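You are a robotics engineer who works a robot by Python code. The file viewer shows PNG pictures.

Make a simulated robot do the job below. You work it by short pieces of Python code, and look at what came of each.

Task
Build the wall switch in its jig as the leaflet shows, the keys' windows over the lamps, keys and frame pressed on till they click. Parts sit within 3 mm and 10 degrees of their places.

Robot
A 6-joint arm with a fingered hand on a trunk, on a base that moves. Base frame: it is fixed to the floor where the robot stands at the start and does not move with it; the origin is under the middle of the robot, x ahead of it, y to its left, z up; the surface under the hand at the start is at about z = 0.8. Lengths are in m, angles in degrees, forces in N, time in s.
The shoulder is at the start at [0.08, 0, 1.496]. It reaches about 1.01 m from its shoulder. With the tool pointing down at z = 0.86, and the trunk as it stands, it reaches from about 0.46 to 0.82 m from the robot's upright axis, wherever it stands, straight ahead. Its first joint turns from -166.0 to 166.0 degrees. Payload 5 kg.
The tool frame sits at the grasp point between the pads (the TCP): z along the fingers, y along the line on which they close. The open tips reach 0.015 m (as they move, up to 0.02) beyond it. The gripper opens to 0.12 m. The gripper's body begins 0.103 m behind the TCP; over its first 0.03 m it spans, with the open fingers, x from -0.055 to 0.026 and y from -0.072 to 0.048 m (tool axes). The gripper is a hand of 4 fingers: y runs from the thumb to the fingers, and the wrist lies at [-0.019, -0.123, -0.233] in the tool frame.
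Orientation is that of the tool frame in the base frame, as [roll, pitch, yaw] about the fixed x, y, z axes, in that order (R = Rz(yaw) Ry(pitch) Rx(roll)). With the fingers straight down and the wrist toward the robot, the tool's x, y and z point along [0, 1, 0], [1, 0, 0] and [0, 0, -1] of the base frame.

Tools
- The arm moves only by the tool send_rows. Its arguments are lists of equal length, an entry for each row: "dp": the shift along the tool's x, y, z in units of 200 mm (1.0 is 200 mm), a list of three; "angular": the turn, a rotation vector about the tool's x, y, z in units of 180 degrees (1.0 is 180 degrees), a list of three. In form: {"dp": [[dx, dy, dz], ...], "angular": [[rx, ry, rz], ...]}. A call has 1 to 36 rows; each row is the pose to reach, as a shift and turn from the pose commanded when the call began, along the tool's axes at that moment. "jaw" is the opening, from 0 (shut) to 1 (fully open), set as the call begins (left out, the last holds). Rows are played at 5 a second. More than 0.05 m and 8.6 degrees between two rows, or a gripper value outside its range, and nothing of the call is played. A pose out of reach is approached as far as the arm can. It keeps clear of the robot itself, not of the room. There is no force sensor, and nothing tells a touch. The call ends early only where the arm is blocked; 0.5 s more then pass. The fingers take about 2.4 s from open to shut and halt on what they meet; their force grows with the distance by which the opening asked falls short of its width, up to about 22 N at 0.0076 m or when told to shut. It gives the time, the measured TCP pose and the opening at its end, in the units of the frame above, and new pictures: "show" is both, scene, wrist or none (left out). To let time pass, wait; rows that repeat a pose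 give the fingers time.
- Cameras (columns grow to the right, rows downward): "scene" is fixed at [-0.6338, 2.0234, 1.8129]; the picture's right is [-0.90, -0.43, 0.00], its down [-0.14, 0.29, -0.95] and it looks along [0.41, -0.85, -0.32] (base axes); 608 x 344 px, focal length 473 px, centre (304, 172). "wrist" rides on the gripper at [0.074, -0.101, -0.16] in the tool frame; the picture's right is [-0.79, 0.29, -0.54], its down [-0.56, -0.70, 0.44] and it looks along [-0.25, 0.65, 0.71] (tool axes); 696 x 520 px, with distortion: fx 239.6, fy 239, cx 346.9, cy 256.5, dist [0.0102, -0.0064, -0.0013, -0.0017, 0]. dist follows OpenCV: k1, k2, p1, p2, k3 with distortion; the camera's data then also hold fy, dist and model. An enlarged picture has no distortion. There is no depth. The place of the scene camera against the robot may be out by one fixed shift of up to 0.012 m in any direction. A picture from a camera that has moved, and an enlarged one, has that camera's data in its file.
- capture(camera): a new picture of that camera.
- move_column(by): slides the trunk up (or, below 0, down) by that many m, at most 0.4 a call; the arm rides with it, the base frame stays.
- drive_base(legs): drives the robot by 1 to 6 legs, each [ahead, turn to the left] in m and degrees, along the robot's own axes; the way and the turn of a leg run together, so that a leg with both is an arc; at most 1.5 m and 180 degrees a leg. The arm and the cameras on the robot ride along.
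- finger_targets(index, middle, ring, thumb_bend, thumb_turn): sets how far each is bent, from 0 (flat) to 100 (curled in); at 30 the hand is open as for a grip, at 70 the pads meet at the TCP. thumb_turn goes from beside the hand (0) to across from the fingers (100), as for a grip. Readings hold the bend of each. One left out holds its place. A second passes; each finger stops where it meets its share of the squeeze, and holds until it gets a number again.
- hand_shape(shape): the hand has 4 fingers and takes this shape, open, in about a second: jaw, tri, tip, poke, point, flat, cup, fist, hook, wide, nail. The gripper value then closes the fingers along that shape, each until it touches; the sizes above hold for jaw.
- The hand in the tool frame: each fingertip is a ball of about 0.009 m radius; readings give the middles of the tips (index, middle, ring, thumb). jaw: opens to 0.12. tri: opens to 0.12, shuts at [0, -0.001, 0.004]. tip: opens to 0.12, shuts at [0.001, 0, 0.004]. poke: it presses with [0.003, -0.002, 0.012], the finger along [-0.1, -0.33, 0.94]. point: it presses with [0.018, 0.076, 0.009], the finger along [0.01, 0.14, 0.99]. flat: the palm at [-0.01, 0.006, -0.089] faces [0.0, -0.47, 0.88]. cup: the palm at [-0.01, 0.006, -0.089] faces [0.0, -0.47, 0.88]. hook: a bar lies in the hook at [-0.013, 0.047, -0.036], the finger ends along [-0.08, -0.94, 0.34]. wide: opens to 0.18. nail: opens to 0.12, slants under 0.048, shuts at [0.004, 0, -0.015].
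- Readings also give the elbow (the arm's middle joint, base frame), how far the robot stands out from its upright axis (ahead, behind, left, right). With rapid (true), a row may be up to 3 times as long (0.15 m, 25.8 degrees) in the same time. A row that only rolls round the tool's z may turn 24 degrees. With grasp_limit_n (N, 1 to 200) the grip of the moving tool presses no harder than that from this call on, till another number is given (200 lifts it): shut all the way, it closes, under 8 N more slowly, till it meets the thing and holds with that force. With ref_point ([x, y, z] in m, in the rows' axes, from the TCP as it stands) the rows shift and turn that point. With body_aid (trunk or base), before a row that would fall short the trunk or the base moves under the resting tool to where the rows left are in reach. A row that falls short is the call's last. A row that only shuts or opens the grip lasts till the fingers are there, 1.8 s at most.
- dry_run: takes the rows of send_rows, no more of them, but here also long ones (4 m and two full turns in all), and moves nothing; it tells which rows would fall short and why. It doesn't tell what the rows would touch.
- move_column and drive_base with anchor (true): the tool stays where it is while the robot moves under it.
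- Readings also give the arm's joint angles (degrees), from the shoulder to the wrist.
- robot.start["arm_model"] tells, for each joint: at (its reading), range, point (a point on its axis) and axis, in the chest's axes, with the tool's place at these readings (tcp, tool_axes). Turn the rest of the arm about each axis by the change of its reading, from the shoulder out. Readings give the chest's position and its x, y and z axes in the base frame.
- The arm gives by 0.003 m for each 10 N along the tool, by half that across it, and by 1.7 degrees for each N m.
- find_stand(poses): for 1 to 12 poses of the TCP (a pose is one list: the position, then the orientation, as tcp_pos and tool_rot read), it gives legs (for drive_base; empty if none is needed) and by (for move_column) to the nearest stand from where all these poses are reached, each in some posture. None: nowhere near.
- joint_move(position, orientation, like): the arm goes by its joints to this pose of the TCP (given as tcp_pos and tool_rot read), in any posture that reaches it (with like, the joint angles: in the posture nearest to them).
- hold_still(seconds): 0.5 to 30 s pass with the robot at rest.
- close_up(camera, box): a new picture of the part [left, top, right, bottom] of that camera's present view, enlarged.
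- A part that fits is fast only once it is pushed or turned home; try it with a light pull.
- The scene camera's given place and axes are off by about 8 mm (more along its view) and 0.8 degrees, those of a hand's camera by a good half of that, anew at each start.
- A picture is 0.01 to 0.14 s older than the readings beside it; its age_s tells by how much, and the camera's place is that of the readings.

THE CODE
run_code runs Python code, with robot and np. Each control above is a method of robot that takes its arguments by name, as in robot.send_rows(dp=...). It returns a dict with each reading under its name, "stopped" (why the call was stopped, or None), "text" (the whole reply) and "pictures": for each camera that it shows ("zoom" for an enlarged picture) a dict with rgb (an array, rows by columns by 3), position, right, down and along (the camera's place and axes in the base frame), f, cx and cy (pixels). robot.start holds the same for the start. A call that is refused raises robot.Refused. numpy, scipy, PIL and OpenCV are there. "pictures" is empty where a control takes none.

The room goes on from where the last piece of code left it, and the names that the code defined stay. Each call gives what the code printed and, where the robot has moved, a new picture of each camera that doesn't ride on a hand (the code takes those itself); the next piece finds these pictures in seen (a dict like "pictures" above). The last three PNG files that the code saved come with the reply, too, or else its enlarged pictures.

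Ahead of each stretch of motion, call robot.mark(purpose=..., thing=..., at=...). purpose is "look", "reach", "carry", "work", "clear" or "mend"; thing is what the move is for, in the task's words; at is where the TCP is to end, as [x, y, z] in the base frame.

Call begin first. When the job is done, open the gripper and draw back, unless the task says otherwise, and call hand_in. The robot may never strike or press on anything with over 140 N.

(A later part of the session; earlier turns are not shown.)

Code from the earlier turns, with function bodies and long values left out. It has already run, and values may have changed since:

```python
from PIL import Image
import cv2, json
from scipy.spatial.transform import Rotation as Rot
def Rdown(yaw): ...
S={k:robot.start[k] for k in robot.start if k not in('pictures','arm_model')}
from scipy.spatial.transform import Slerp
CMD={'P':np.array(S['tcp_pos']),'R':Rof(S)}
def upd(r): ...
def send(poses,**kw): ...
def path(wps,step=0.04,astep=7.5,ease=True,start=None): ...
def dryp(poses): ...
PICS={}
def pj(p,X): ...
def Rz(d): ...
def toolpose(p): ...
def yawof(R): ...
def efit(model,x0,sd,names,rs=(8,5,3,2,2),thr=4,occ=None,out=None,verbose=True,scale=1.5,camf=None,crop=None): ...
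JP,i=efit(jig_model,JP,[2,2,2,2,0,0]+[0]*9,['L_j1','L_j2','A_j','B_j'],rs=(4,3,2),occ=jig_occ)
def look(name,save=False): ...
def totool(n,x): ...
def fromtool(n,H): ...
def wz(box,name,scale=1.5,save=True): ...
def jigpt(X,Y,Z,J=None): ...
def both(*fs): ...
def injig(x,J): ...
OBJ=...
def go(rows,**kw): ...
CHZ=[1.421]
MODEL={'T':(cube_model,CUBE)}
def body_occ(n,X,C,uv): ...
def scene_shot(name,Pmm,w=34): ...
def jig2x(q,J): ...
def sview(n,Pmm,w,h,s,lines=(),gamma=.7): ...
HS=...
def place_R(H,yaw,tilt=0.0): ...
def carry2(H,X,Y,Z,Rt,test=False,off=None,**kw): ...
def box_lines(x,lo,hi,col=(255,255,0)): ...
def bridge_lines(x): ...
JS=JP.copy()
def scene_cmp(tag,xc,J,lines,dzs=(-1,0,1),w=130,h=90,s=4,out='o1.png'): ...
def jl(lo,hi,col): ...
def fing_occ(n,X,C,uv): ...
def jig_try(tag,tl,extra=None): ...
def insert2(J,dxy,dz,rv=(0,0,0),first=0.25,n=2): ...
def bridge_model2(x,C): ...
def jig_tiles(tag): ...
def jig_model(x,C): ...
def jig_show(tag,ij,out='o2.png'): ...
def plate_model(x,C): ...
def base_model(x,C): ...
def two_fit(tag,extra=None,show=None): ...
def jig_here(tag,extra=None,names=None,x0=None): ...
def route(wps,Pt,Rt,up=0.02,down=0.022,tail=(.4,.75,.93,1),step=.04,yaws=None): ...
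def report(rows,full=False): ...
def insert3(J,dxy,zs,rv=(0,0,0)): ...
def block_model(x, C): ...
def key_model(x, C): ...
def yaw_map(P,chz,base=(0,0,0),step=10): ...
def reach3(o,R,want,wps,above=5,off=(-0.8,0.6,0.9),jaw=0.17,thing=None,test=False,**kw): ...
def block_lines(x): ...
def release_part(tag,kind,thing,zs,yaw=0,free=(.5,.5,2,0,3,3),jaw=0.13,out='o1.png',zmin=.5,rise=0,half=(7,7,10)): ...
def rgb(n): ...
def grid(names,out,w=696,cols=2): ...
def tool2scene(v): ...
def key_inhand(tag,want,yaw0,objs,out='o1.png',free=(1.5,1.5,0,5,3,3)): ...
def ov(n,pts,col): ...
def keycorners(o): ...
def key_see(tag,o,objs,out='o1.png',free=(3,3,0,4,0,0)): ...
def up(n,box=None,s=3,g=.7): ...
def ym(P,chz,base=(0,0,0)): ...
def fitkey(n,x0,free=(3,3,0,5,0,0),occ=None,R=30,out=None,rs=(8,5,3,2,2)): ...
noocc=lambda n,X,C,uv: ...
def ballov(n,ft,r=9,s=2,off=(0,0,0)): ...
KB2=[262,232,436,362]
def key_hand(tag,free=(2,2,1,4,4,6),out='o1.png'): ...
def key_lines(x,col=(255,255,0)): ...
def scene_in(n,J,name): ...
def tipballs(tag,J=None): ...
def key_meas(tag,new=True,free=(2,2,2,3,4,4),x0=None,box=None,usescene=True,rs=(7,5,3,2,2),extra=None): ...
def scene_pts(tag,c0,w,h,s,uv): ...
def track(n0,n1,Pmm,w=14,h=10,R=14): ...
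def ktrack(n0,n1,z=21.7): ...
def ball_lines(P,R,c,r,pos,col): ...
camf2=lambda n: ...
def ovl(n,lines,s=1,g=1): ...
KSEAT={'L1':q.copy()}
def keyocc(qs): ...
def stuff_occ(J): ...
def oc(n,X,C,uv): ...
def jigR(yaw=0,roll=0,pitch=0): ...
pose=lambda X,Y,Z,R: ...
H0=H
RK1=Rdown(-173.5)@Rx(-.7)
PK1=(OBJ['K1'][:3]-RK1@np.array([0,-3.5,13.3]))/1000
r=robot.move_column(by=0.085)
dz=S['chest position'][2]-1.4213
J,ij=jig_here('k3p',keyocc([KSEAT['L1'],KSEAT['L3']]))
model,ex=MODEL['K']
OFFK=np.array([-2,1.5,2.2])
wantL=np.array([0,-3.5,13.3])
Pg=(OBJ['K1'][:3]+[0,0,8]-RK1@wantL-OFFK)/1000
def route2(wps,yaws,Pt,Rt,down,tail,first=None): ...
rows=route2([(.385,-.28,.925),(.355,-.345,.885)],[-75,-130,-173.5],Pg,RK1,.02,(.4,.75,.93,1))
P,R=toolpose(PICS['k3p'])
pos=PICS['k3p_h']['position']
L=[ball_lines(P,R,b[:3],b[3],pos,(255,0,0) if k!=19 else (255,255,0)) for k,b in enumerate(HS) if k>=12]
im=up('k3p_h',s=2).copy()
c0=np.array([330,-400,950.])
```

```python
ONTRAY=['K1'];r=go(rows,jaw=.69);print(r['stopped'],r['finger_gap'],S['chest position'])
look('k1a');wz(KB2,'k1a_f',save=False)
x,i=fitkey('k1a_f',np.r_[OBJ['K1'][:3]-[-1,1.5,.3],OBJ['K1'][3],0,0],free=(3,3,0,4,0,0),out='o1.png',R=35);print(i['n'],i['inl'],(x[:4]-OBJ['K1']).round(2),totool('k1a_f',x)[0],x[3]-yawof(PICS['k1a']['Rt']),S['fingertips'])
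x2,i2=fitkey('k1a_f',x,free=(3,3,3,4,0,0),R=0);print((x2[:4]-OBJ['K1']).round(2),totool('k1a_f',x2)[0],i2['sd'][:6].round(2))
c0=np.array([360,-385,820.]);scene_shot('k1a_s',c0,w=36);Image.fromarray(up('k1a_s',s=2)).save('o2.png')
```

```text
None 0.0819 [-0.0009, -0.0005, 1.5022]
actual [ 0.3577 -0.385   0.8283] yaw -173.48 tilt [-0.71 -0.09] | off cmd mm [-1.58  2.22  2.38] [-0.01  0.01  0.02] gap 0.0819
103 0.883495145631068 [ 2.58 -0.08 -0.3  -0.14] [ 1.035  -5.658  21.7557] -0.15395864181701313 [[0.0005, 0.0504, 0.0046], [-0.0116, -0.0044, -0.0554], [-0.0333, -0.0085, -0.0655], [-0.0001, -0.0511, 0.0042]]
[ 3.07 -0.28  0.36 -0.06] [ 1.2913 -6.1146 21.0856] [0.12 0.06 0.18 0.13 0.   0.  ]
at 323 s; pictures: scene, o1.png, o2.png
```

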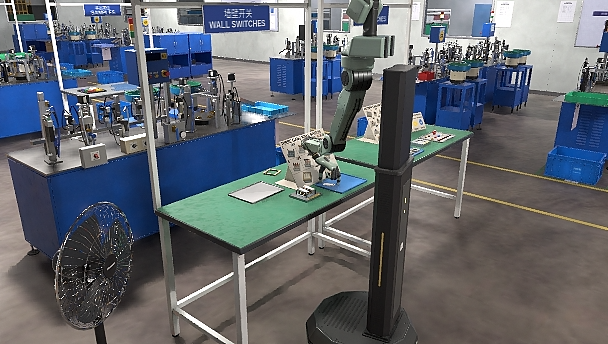

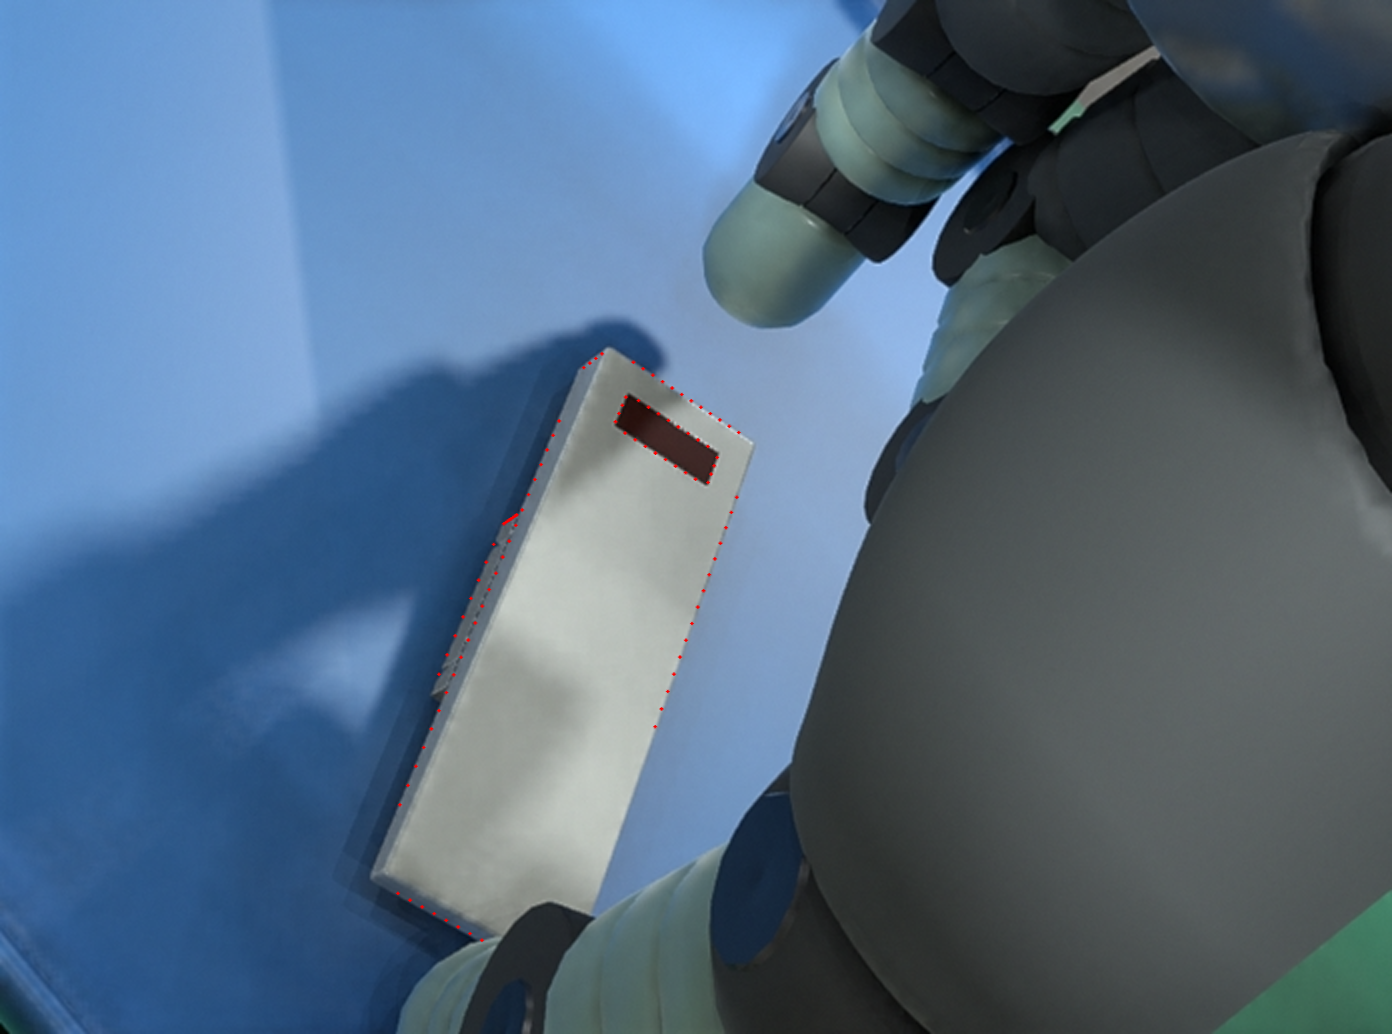

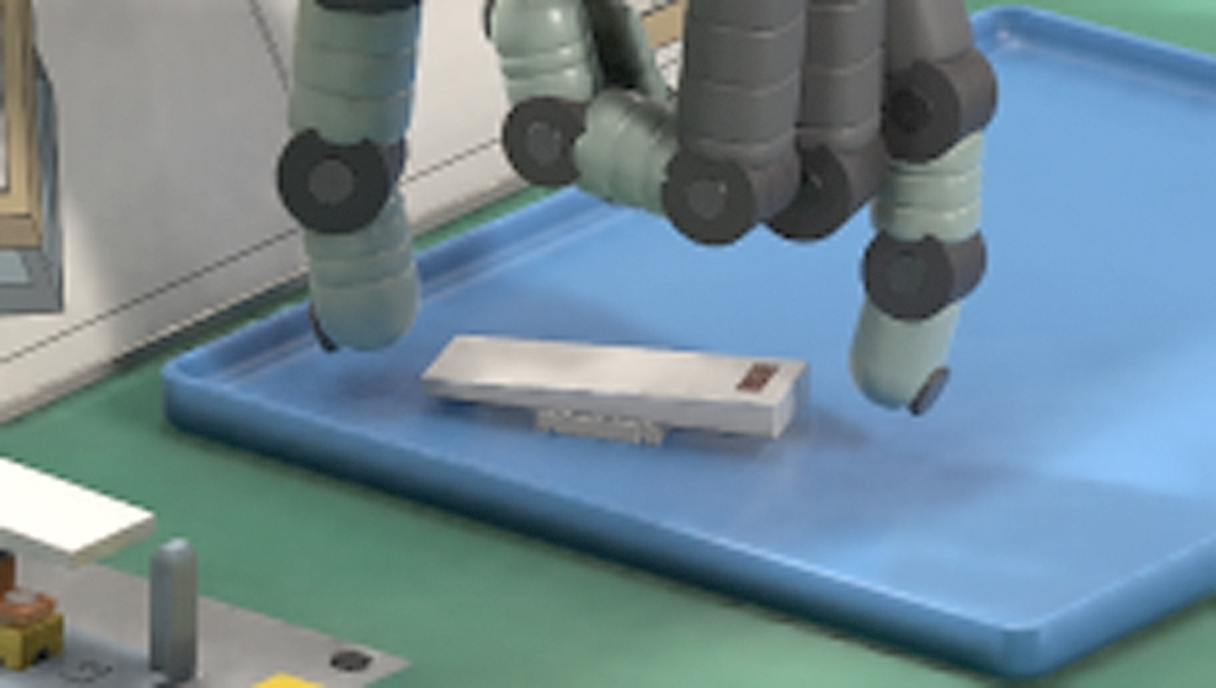

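```python
Pg=CMD['P']+CMD['R']@(np.array([1.1,-5.8,21.4])-[0.5,-3.5,13.5])/1000;R0=CMD['R'].copy()
r=send([(Pg+[0,0,.004],R0),(Pg+[0,0,.0008],R0),(Pg,R0),(Pg,R0)]);print('down',((r['tcp_pos']-CMD['P'])*1000).round(1),r['fingertips'][0],r['fingertips'][3])
r=send([(Pg,R0)],jaw=0,grasp_limit_n=9);print('pinched',r['finger_gap'],((r['tcp_pos']-CMD['P'])*1000).round(1),r['fingertips'][0],r['fingertips'][3])
assert r['finger_gap']>.045
TGT=np.array([0,0.]);robot.mark(purpose='carry',thing='key',at=(jigpt(8,0,42)/1000).tolist())
r=send([(Pg+[0,0,z],R0) for z in(.003,.008,.014,.016)]);print(r['finger_gap'],r['fingertips'][0],r['fingertips'][3])
look('k1b');wz(KB2,'k1b_f',save=False)
x,i=fitkey('k1b_f',fromtool('k1b_f',H0),free=(2,3,.3,3,3,1),out='o1.png',R=25);h=totool('k1b_f',x);print(i['n'],i['inl'],h[0],(h[1][:2,2]*57.3).round(1),S['finger_gap'])
scene_shot('k1b_s',c0+[0,0,10],w=36);Image.fromarray(up('k1b_s',s=2)).save('o2.png')
```

```text
down [-0.8  0.3  2.1] [0.0005, 0.0504, 0.0046] [-0.0001, -0.0511, 0.0042]
pinched 0.0623 [-0.8  0.2  2.3] [0.0, 0.0388, 0.0056] [0.0007, -0.0428, 0.0043]
0.0504 [-0.0002, 0.0332, 0.0037] [-0.0006, -0.038, 0.003]
actual [ 0.3609 -0.387   0.8361] yaw -173.44 tilt [-0.71 -0.2 ] | off cmd mm [-0.68  0.5   2.1 ] [-0.12  0.02  0.06] gap 0.0504
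90 0.8888888888888888 [-1.3557 -8.0871 16.8361] [ 5.2 -7.9] 0.0504
at 327 s; pictures: scene, o1.png, o2.png
```

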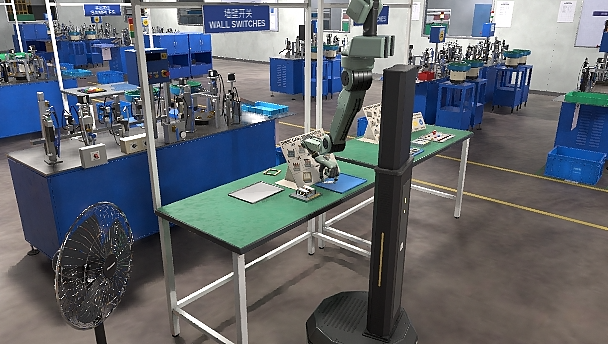

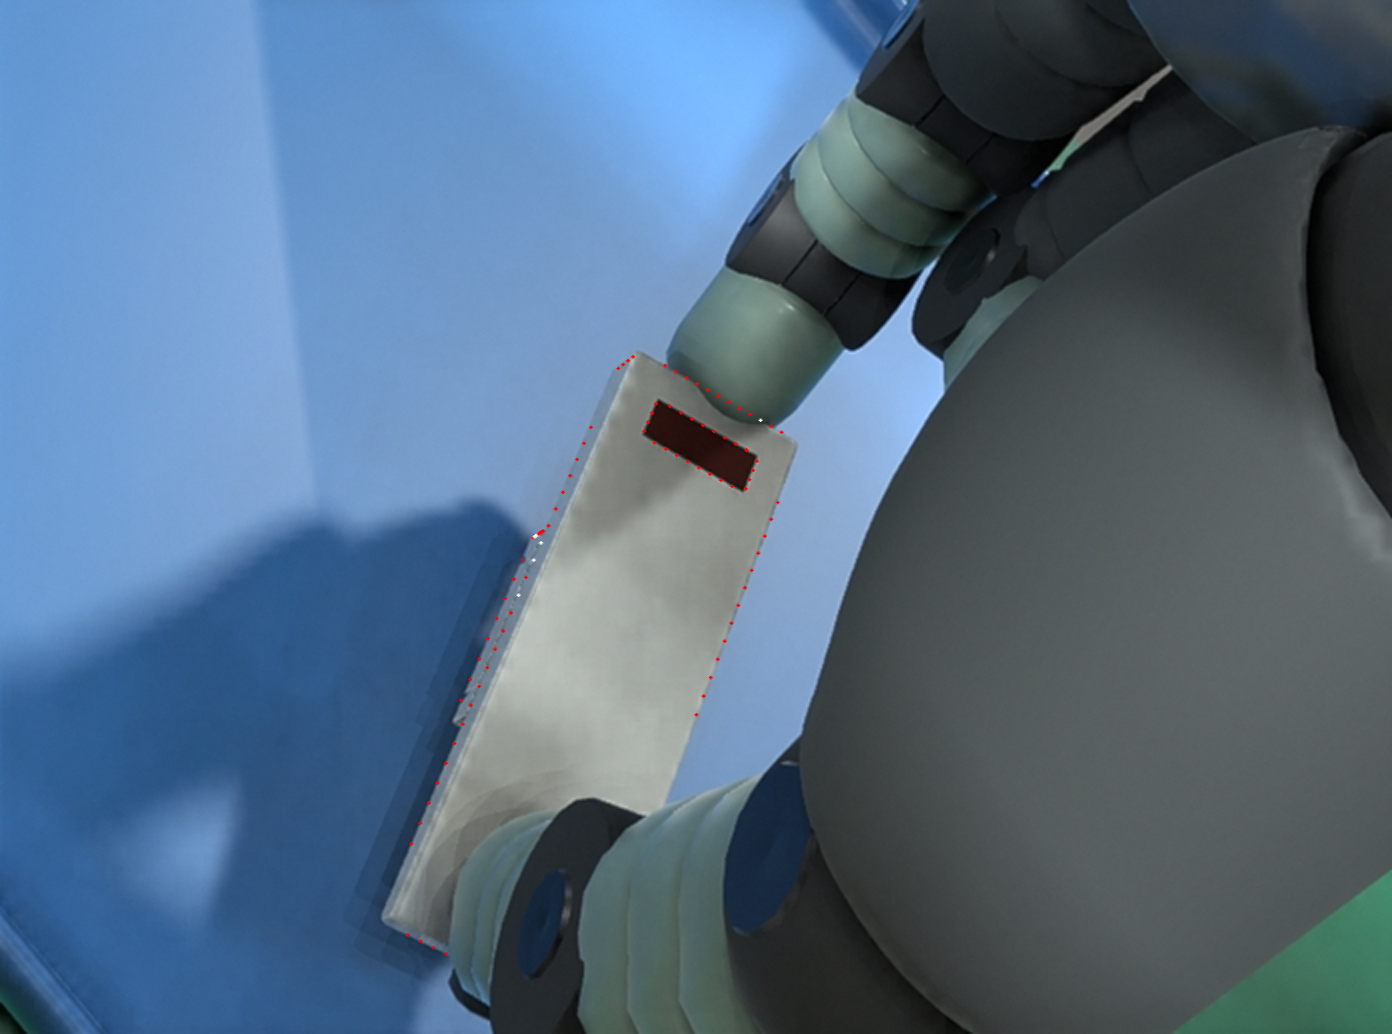

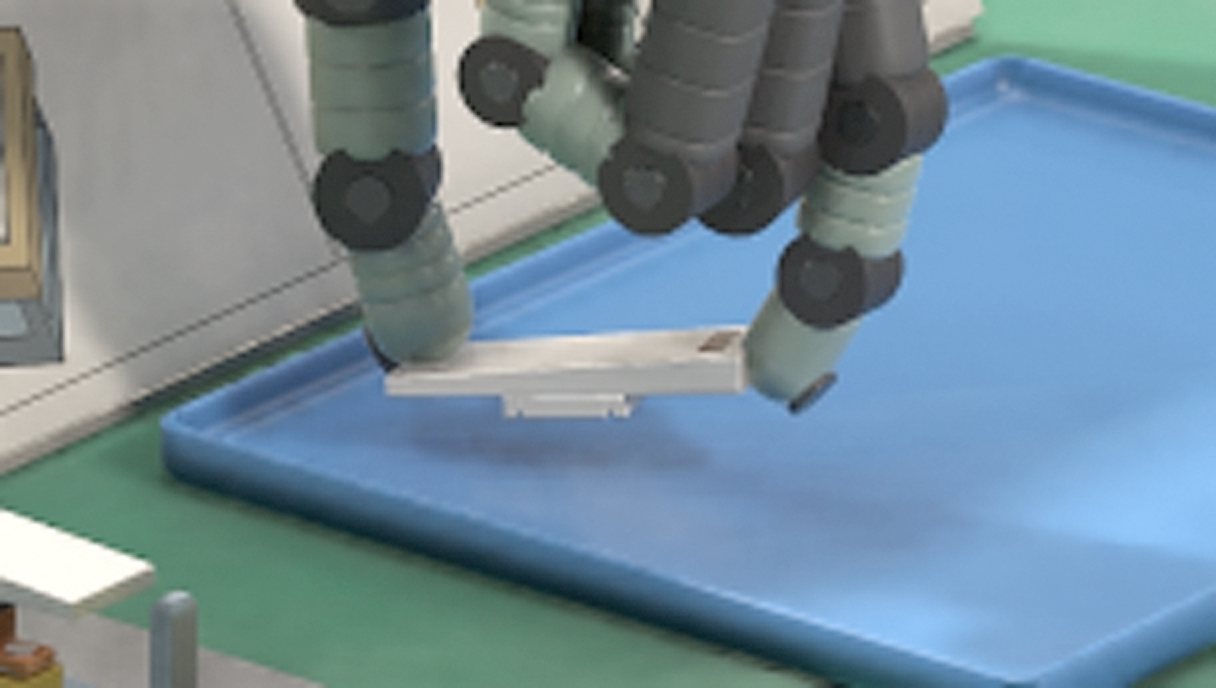

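```python
H=h;Rt=Rz(JP[3])@H[1].T;Pt=(jigpt(0,0,33)-Rt@H[0]-np.array([-.4,2.2,1.2]))/1000;print(Pt,yawof(Rt))
rows=route2([(.359,-.372,.856),(.365,-.325,.878),(.392,-.255,.888)],[-153,-110,-58,yawof(Rt)],Pt,Rt,.012,(.45,.8,.95,1,1));o=report(rows)
assert o[:,11].min()>20 and o[:,10].max()<.5
r=go(rows);print(r['stopped'],r['finger_gap'])
EXK=keyocc([KSEAT['L1'],KSEAT['L3']])
q,J,x=key_meas('k1c',free=(2,2,2,3,3,3),rs=(8,5,3,2,2),extra=EXK)
```

```text
[ 0.426  -0.1913  0.865 ] -15.286489152612686
rows 26 min leaflet 32.0 max ik err 0.0 q2 min -11.0 q6 min -107.0 low arm 1029.0
None 0.0498
actual [ 0.4251 -0.1897  0.8652] yaw -15.15 tilt [-6.34  6.69] | off cmd mm [-0.91  1.69  0.21] [-0.39  0.14  0.19] gap 0.0498
base in plate [-0.   -0.01 -0.44] 105 0.95
key inl 0.84 n 171, jig inl 0.91 n 237 in hand [-1.17 -7.36 17.29] [ 5.3 -6.5] [-0.0004, 0.0318, 0.0043] [-0.0004, -0.0376, 0.0029] 
KEY IN JIG [ 0.6  -0.01 31.13 -0.16 -0.48  1.27] up(deg) [1.3 0.5] sd [0.05 0.06 0.06 0.14 0.29 0.12] tool seen-cmd [-0.51  2.15 -0.11]
at 332 s; pictures: scene, o1.png, o2.png
```

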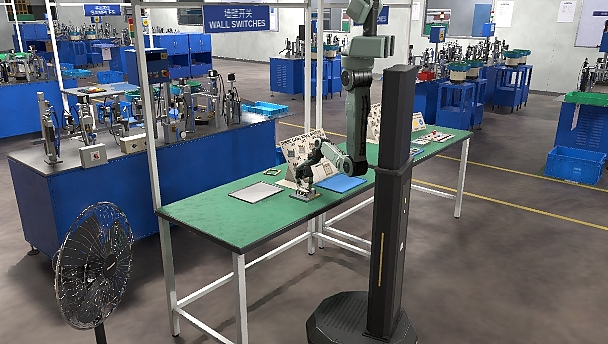

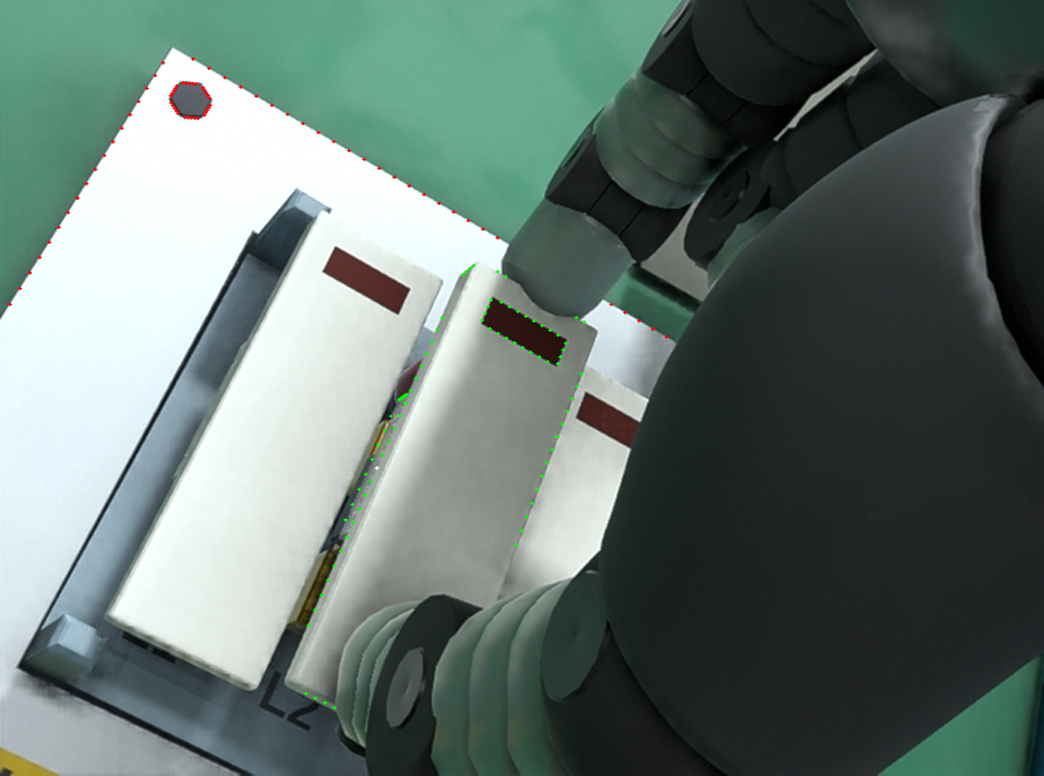

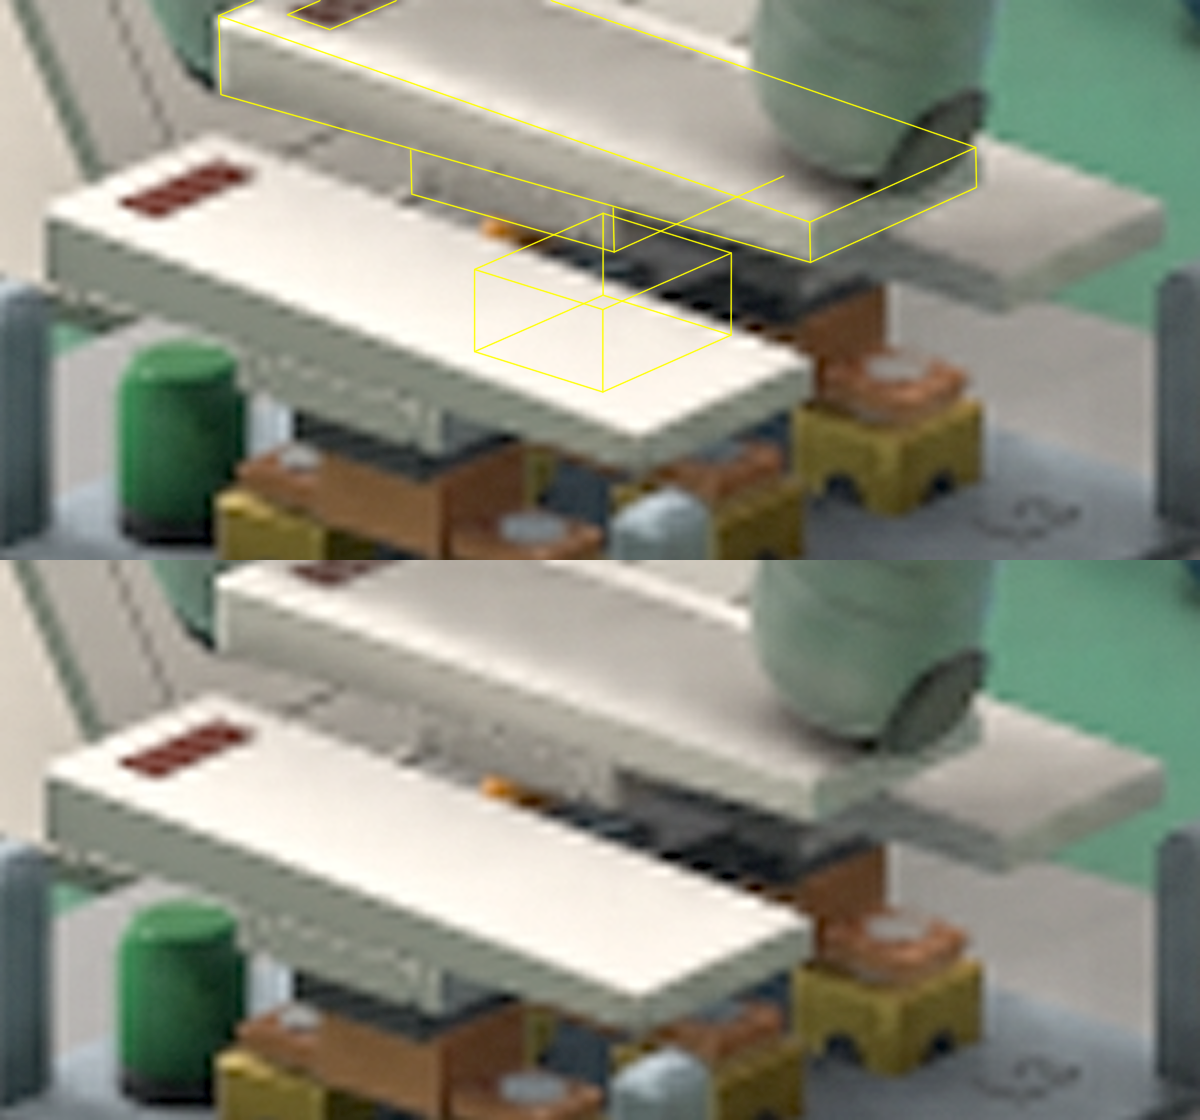

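```python
H=totool('k1c_f',x)
r=insert3(J,(-.4,-.1),[.8,2.8,5.5,8,9.6,10,10],rv=(.4,-1.2,.1));print(r['stopped'],((r['tcp_pos']-CMD['P'])*1000).round(1))
q,J,x=key_meas('k1d',rs=(5,3,2,2),free=(1,1,1,2,3,2),extra=keyocc([KSEAT['L1']+[0,1.2,-.8,0,0,0]]))
```

```text
None [-0.5 -0.   0.7]
actual [ 0.4246 -0.1905  0.8561] yaw -15.13 tilt [-4.98  6.89] | off cmd mm [-0.62  0.85  0.92] [-0.27  0.03  0.04] gap 0.0498
base in plate [-0.02 -0.   -0.46] 107 0.83
key inl 0.83 n 126, jig inl 0.91 n 235 in hand [-1.54 -7.25 17.36] [ 4.2 -6.4] [-0.0004, 0.0318, 0.0043] [-0.0004, -0.0376, 0.0029] 
KEY IN JIG [-0.33  0.01 21.98  0.97  1.11  0.06] up(deg) [ 0.1 -1.1] sd [0.06 0.08 0.08 0.13 0.4  0.13] tool seen-cmd [-0.97  2.74  0.85]
at 334 s; pictures: scene, o1.png, o2.png
```

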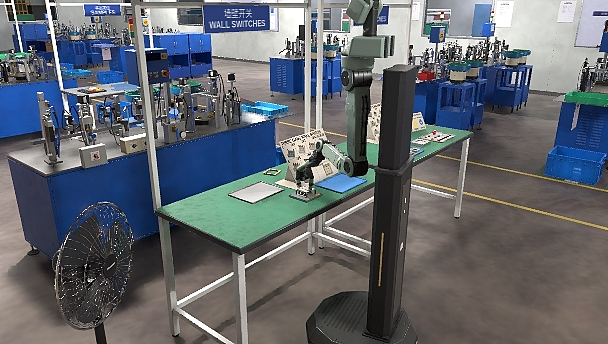

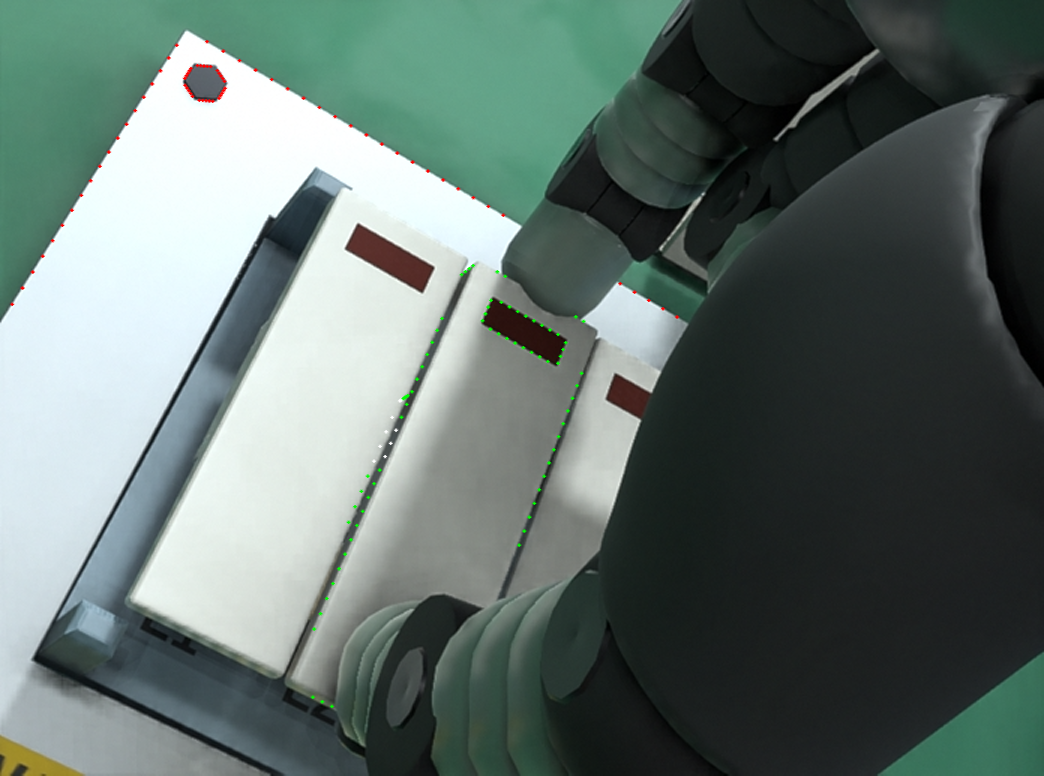

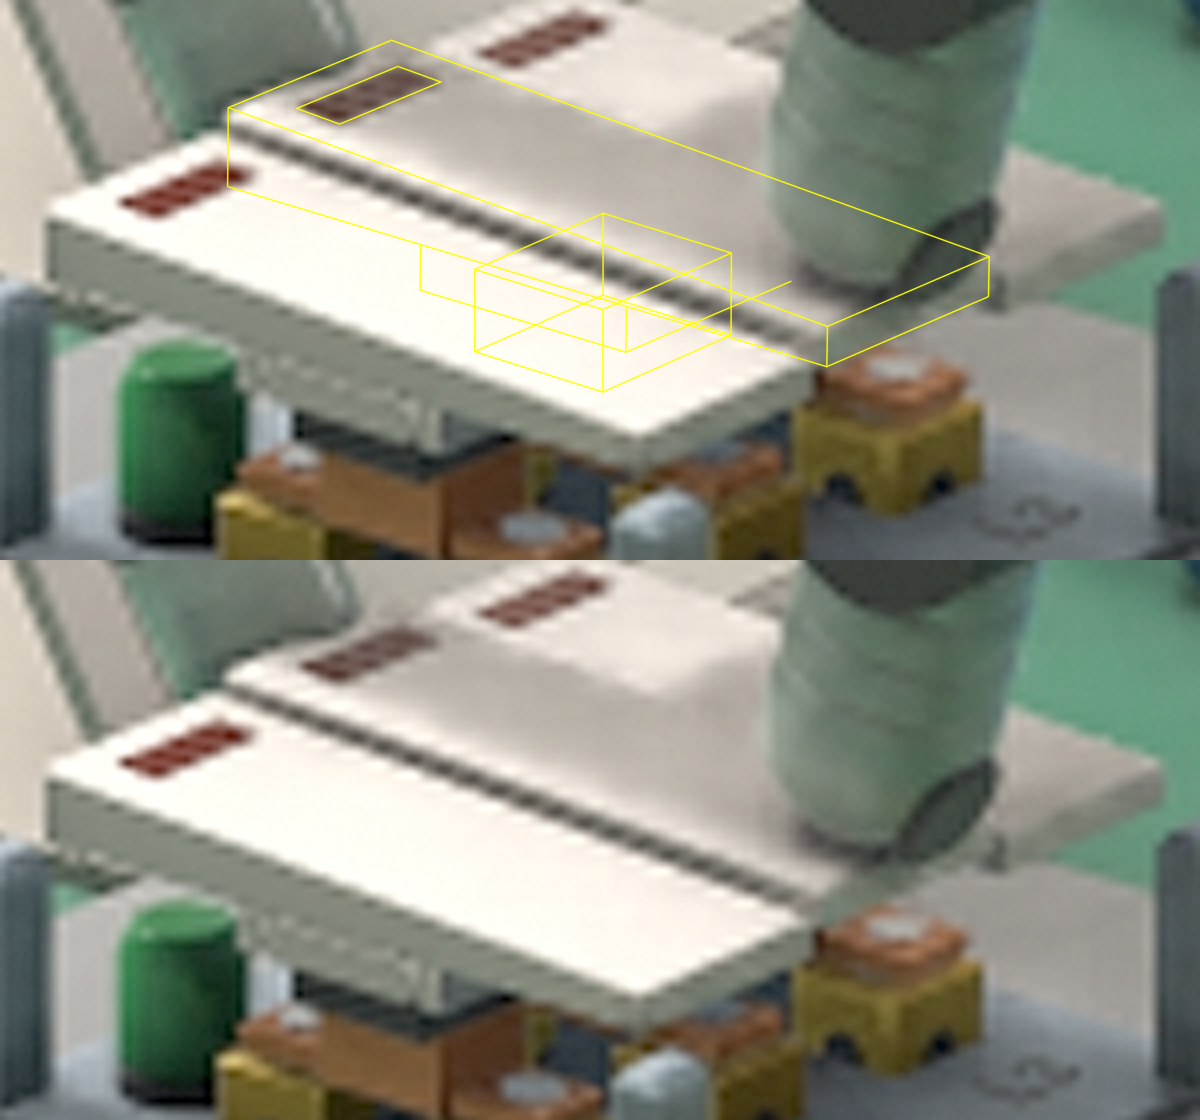

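```python
robot.mark(purpose='work',thing='key',at=(CMD['P']-[0,0,.0107]).tolist())
r=insert3(J,(.4,0),[.7,2,4,6.5,9,10.7,10.7]);print(r['stopped'],((r['tcp_pos']-CMD['P'])*1000).round(1),r['fingertips'][0],r['fingertips'][3])
H0=H;q,J,x=key_meas('k1e',rs=(8,5,3,2,2),free=(1,1,1,2,3,2),extra=keyocc([KSEAT['L1']+[0,1.2,-.8,0,0,0]]),x0=jig2x(np.array([0,0,19.8,0,0,0]),JP)[:6]);ktrack('k1d_s','k1e_s',22)
```

```text
None [-0.3 -0.   6.3] [0.0004, 0.0321, 0.0039] [0.0001, -0.0396, 0.0027]
actual [ 0.425  -0.1913  0.8527] yaw -15.16 tilt [-5.05  6.83] | off cmd mm [-0.56  0.15  8.21] [-0.33  0.1   0.01] gap 0.0505
base in plate [-0.02 -0.01 -0.45] 108 0.78
key inl 0.88 n 137, jig inl 0.90 n 231 in hand [-1.05 -9.03 15.5 ] [ 5.5 -6.9] [0.0004, 0.0321, 0.0039] [0.0001, -0.0396, 0.0027] 
KEY IN JIG [ 0.22 -0.07 19.72 -0.44 -0.21 -0.33] up(deg) [-0.3  0.2] sd [0.06 0.07 0.08 0.11 0.46 0.12] tool seen-cmd [0.58 1.93 7.21]
   window [-0.3  -1.8   0.96]   win corner [-0.22 -0.15  0.73]   socket corner [-0.3  -0.07  0.85]   thin corner [-0.59 -0.15  0.81]   post [ 0. -0.  1.]   post2 [ 0. -0.  1.]
at 335 s; pictures: scene, o1.png, o2.png
```

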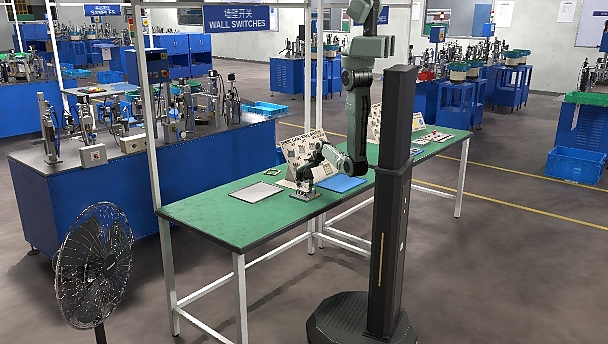

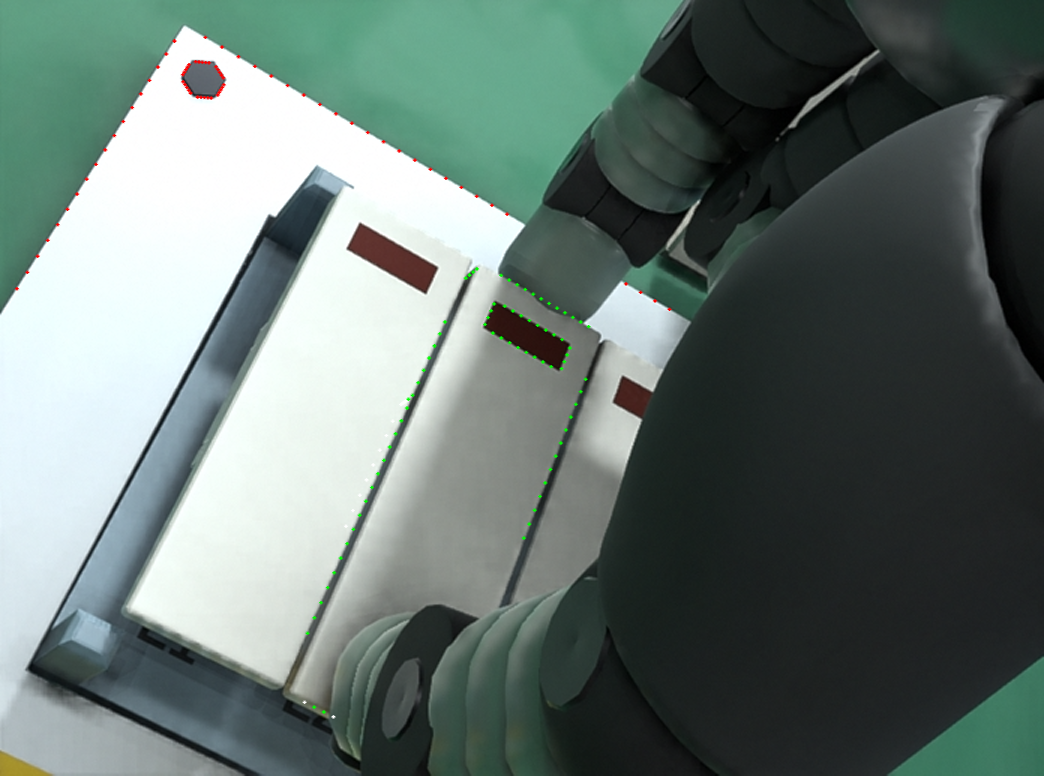

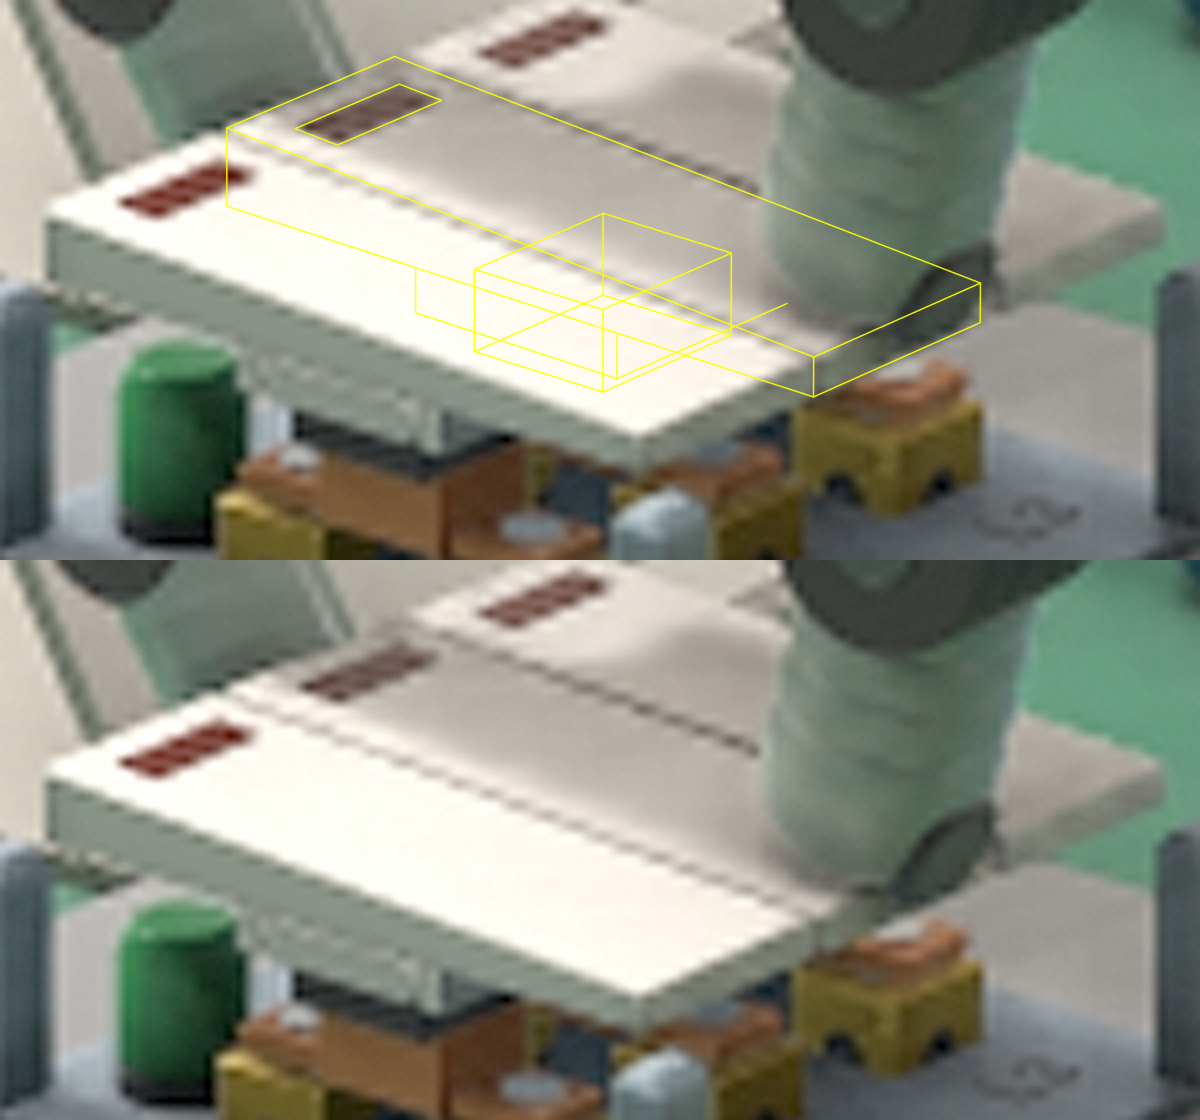

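```python
KSEAT['L2']=q.copy();robot.mark(purpose='work',thing='key',at=(CMD['P']+[0,0,.011]).tolist())
r=insert3(J,(0,0),[-4,-8,-10,-11,-11]);print(r['stopped'],((r['tcp_pos']-CMD['P'])*1000).round(1),r['fingertips'][0],r['fingertips'][3])
look('k1f');scene_shot('k1f_s',jigpt(0,TGT[1]/2,25),w=36);ktrack('k1e_s','k1f_s',19.7)
c0=jigpt(0,0,20,JS);Image.fromarray(np.vstack([sview('k1e_s',c0,380,170,3,[]),sview('k1f_s',c0,380,170,3,[])])).save('o2.png')
```

```text
None [-0.7  0.7  0.4] [-0.0001, 0.0326, 0.0053] [0.0001, -0.0368, 0.0045]
actual [ 0.4253 -0.1886  0.8563] yaw -15.00 tilt [-4.99  6.95] | off cmd mm [-0.27  2.83  0.81] [-0.2   0.03  0.16] gap 0.0483
   window [-1.35  0.75  0.97]   win corner [-0.97  0.45  0.98]   socket corner [-0.52 -0.    0.86]   thin corner [-0.59  1.7   0.97]   post [-0.75 -0.15  0.96]   post2 [-0.75  3.22  0.97]
at 336 s; pictures: scene, o2.png
```

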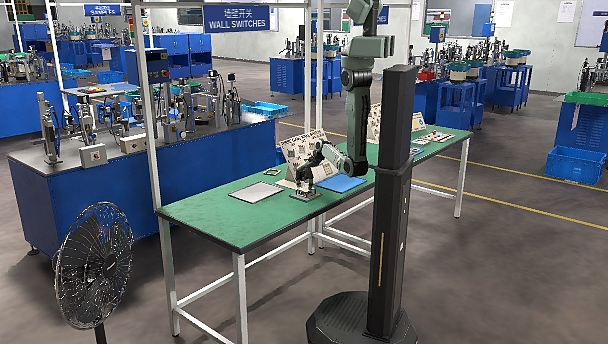

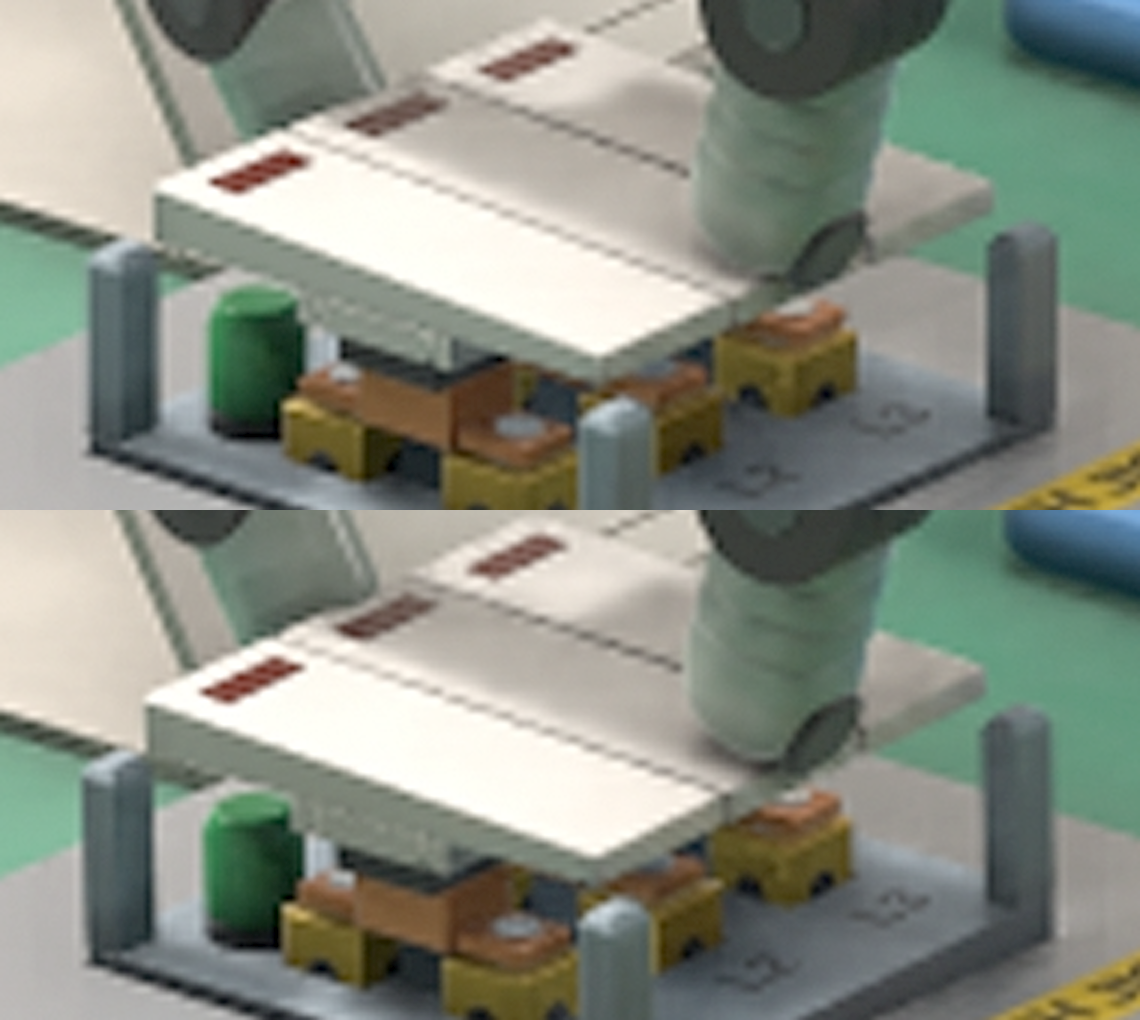

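```python
robot.mark(purpose='clear',thing='key',at=(CMD['P']+[0,0,.035]).tolist())
r=insert3(J,(0,0),[1.8,3.2,3.2])
P0=CMD['P'].copy();R0=CMD['R'].copy();Pm=P0+R0@np.array([0,-.003,0])
r=send([(P0,R0),(P0+[0,0,.001],R0),(Pm+[0,0,.004],R0),(Pm+[0,0,.016],R0),(Pm+[0,0,.034],R0)],jaw=.72);print(r['finger_gap'])
look('k1g');scene_shot('k1g_s',jigpt(0,0,25),w=36);ktrack('k1e_s','k1g_s',19.7);Image.fromarray(up('k1g_s',s=2)).save('o1.png')
scene_shot('fr_s',np.array([775,-430,810.]),w=36);Image.fromarray(up('fr_s',s=2)).save('o2.png')
Image.fromarray(up('k1g',s=1.5,g=1)).save('o3.png')
```

```text
0.0858
actual [ 0.4224 -0.1894  0.8883] yaw -15.05 tilt [-5.04  6.86] | off cmd mm [-0.29  1.29  1.64] [-0.3   0.08  0.12] gap 0.0858
   window [ 0.07 -0.22  0.92]   win corner [ 0.07 -0.3   0.98]   socket corner [2.98 2.75 0.59]   thin corner [ 0.37 -0.07  0.98]   post [ 0.07 -0.22  0.98]   post2 [ 0.   -0.45  0.91]
at 340 s; pictures: scene, o1.png, o2.png, o3.png
```

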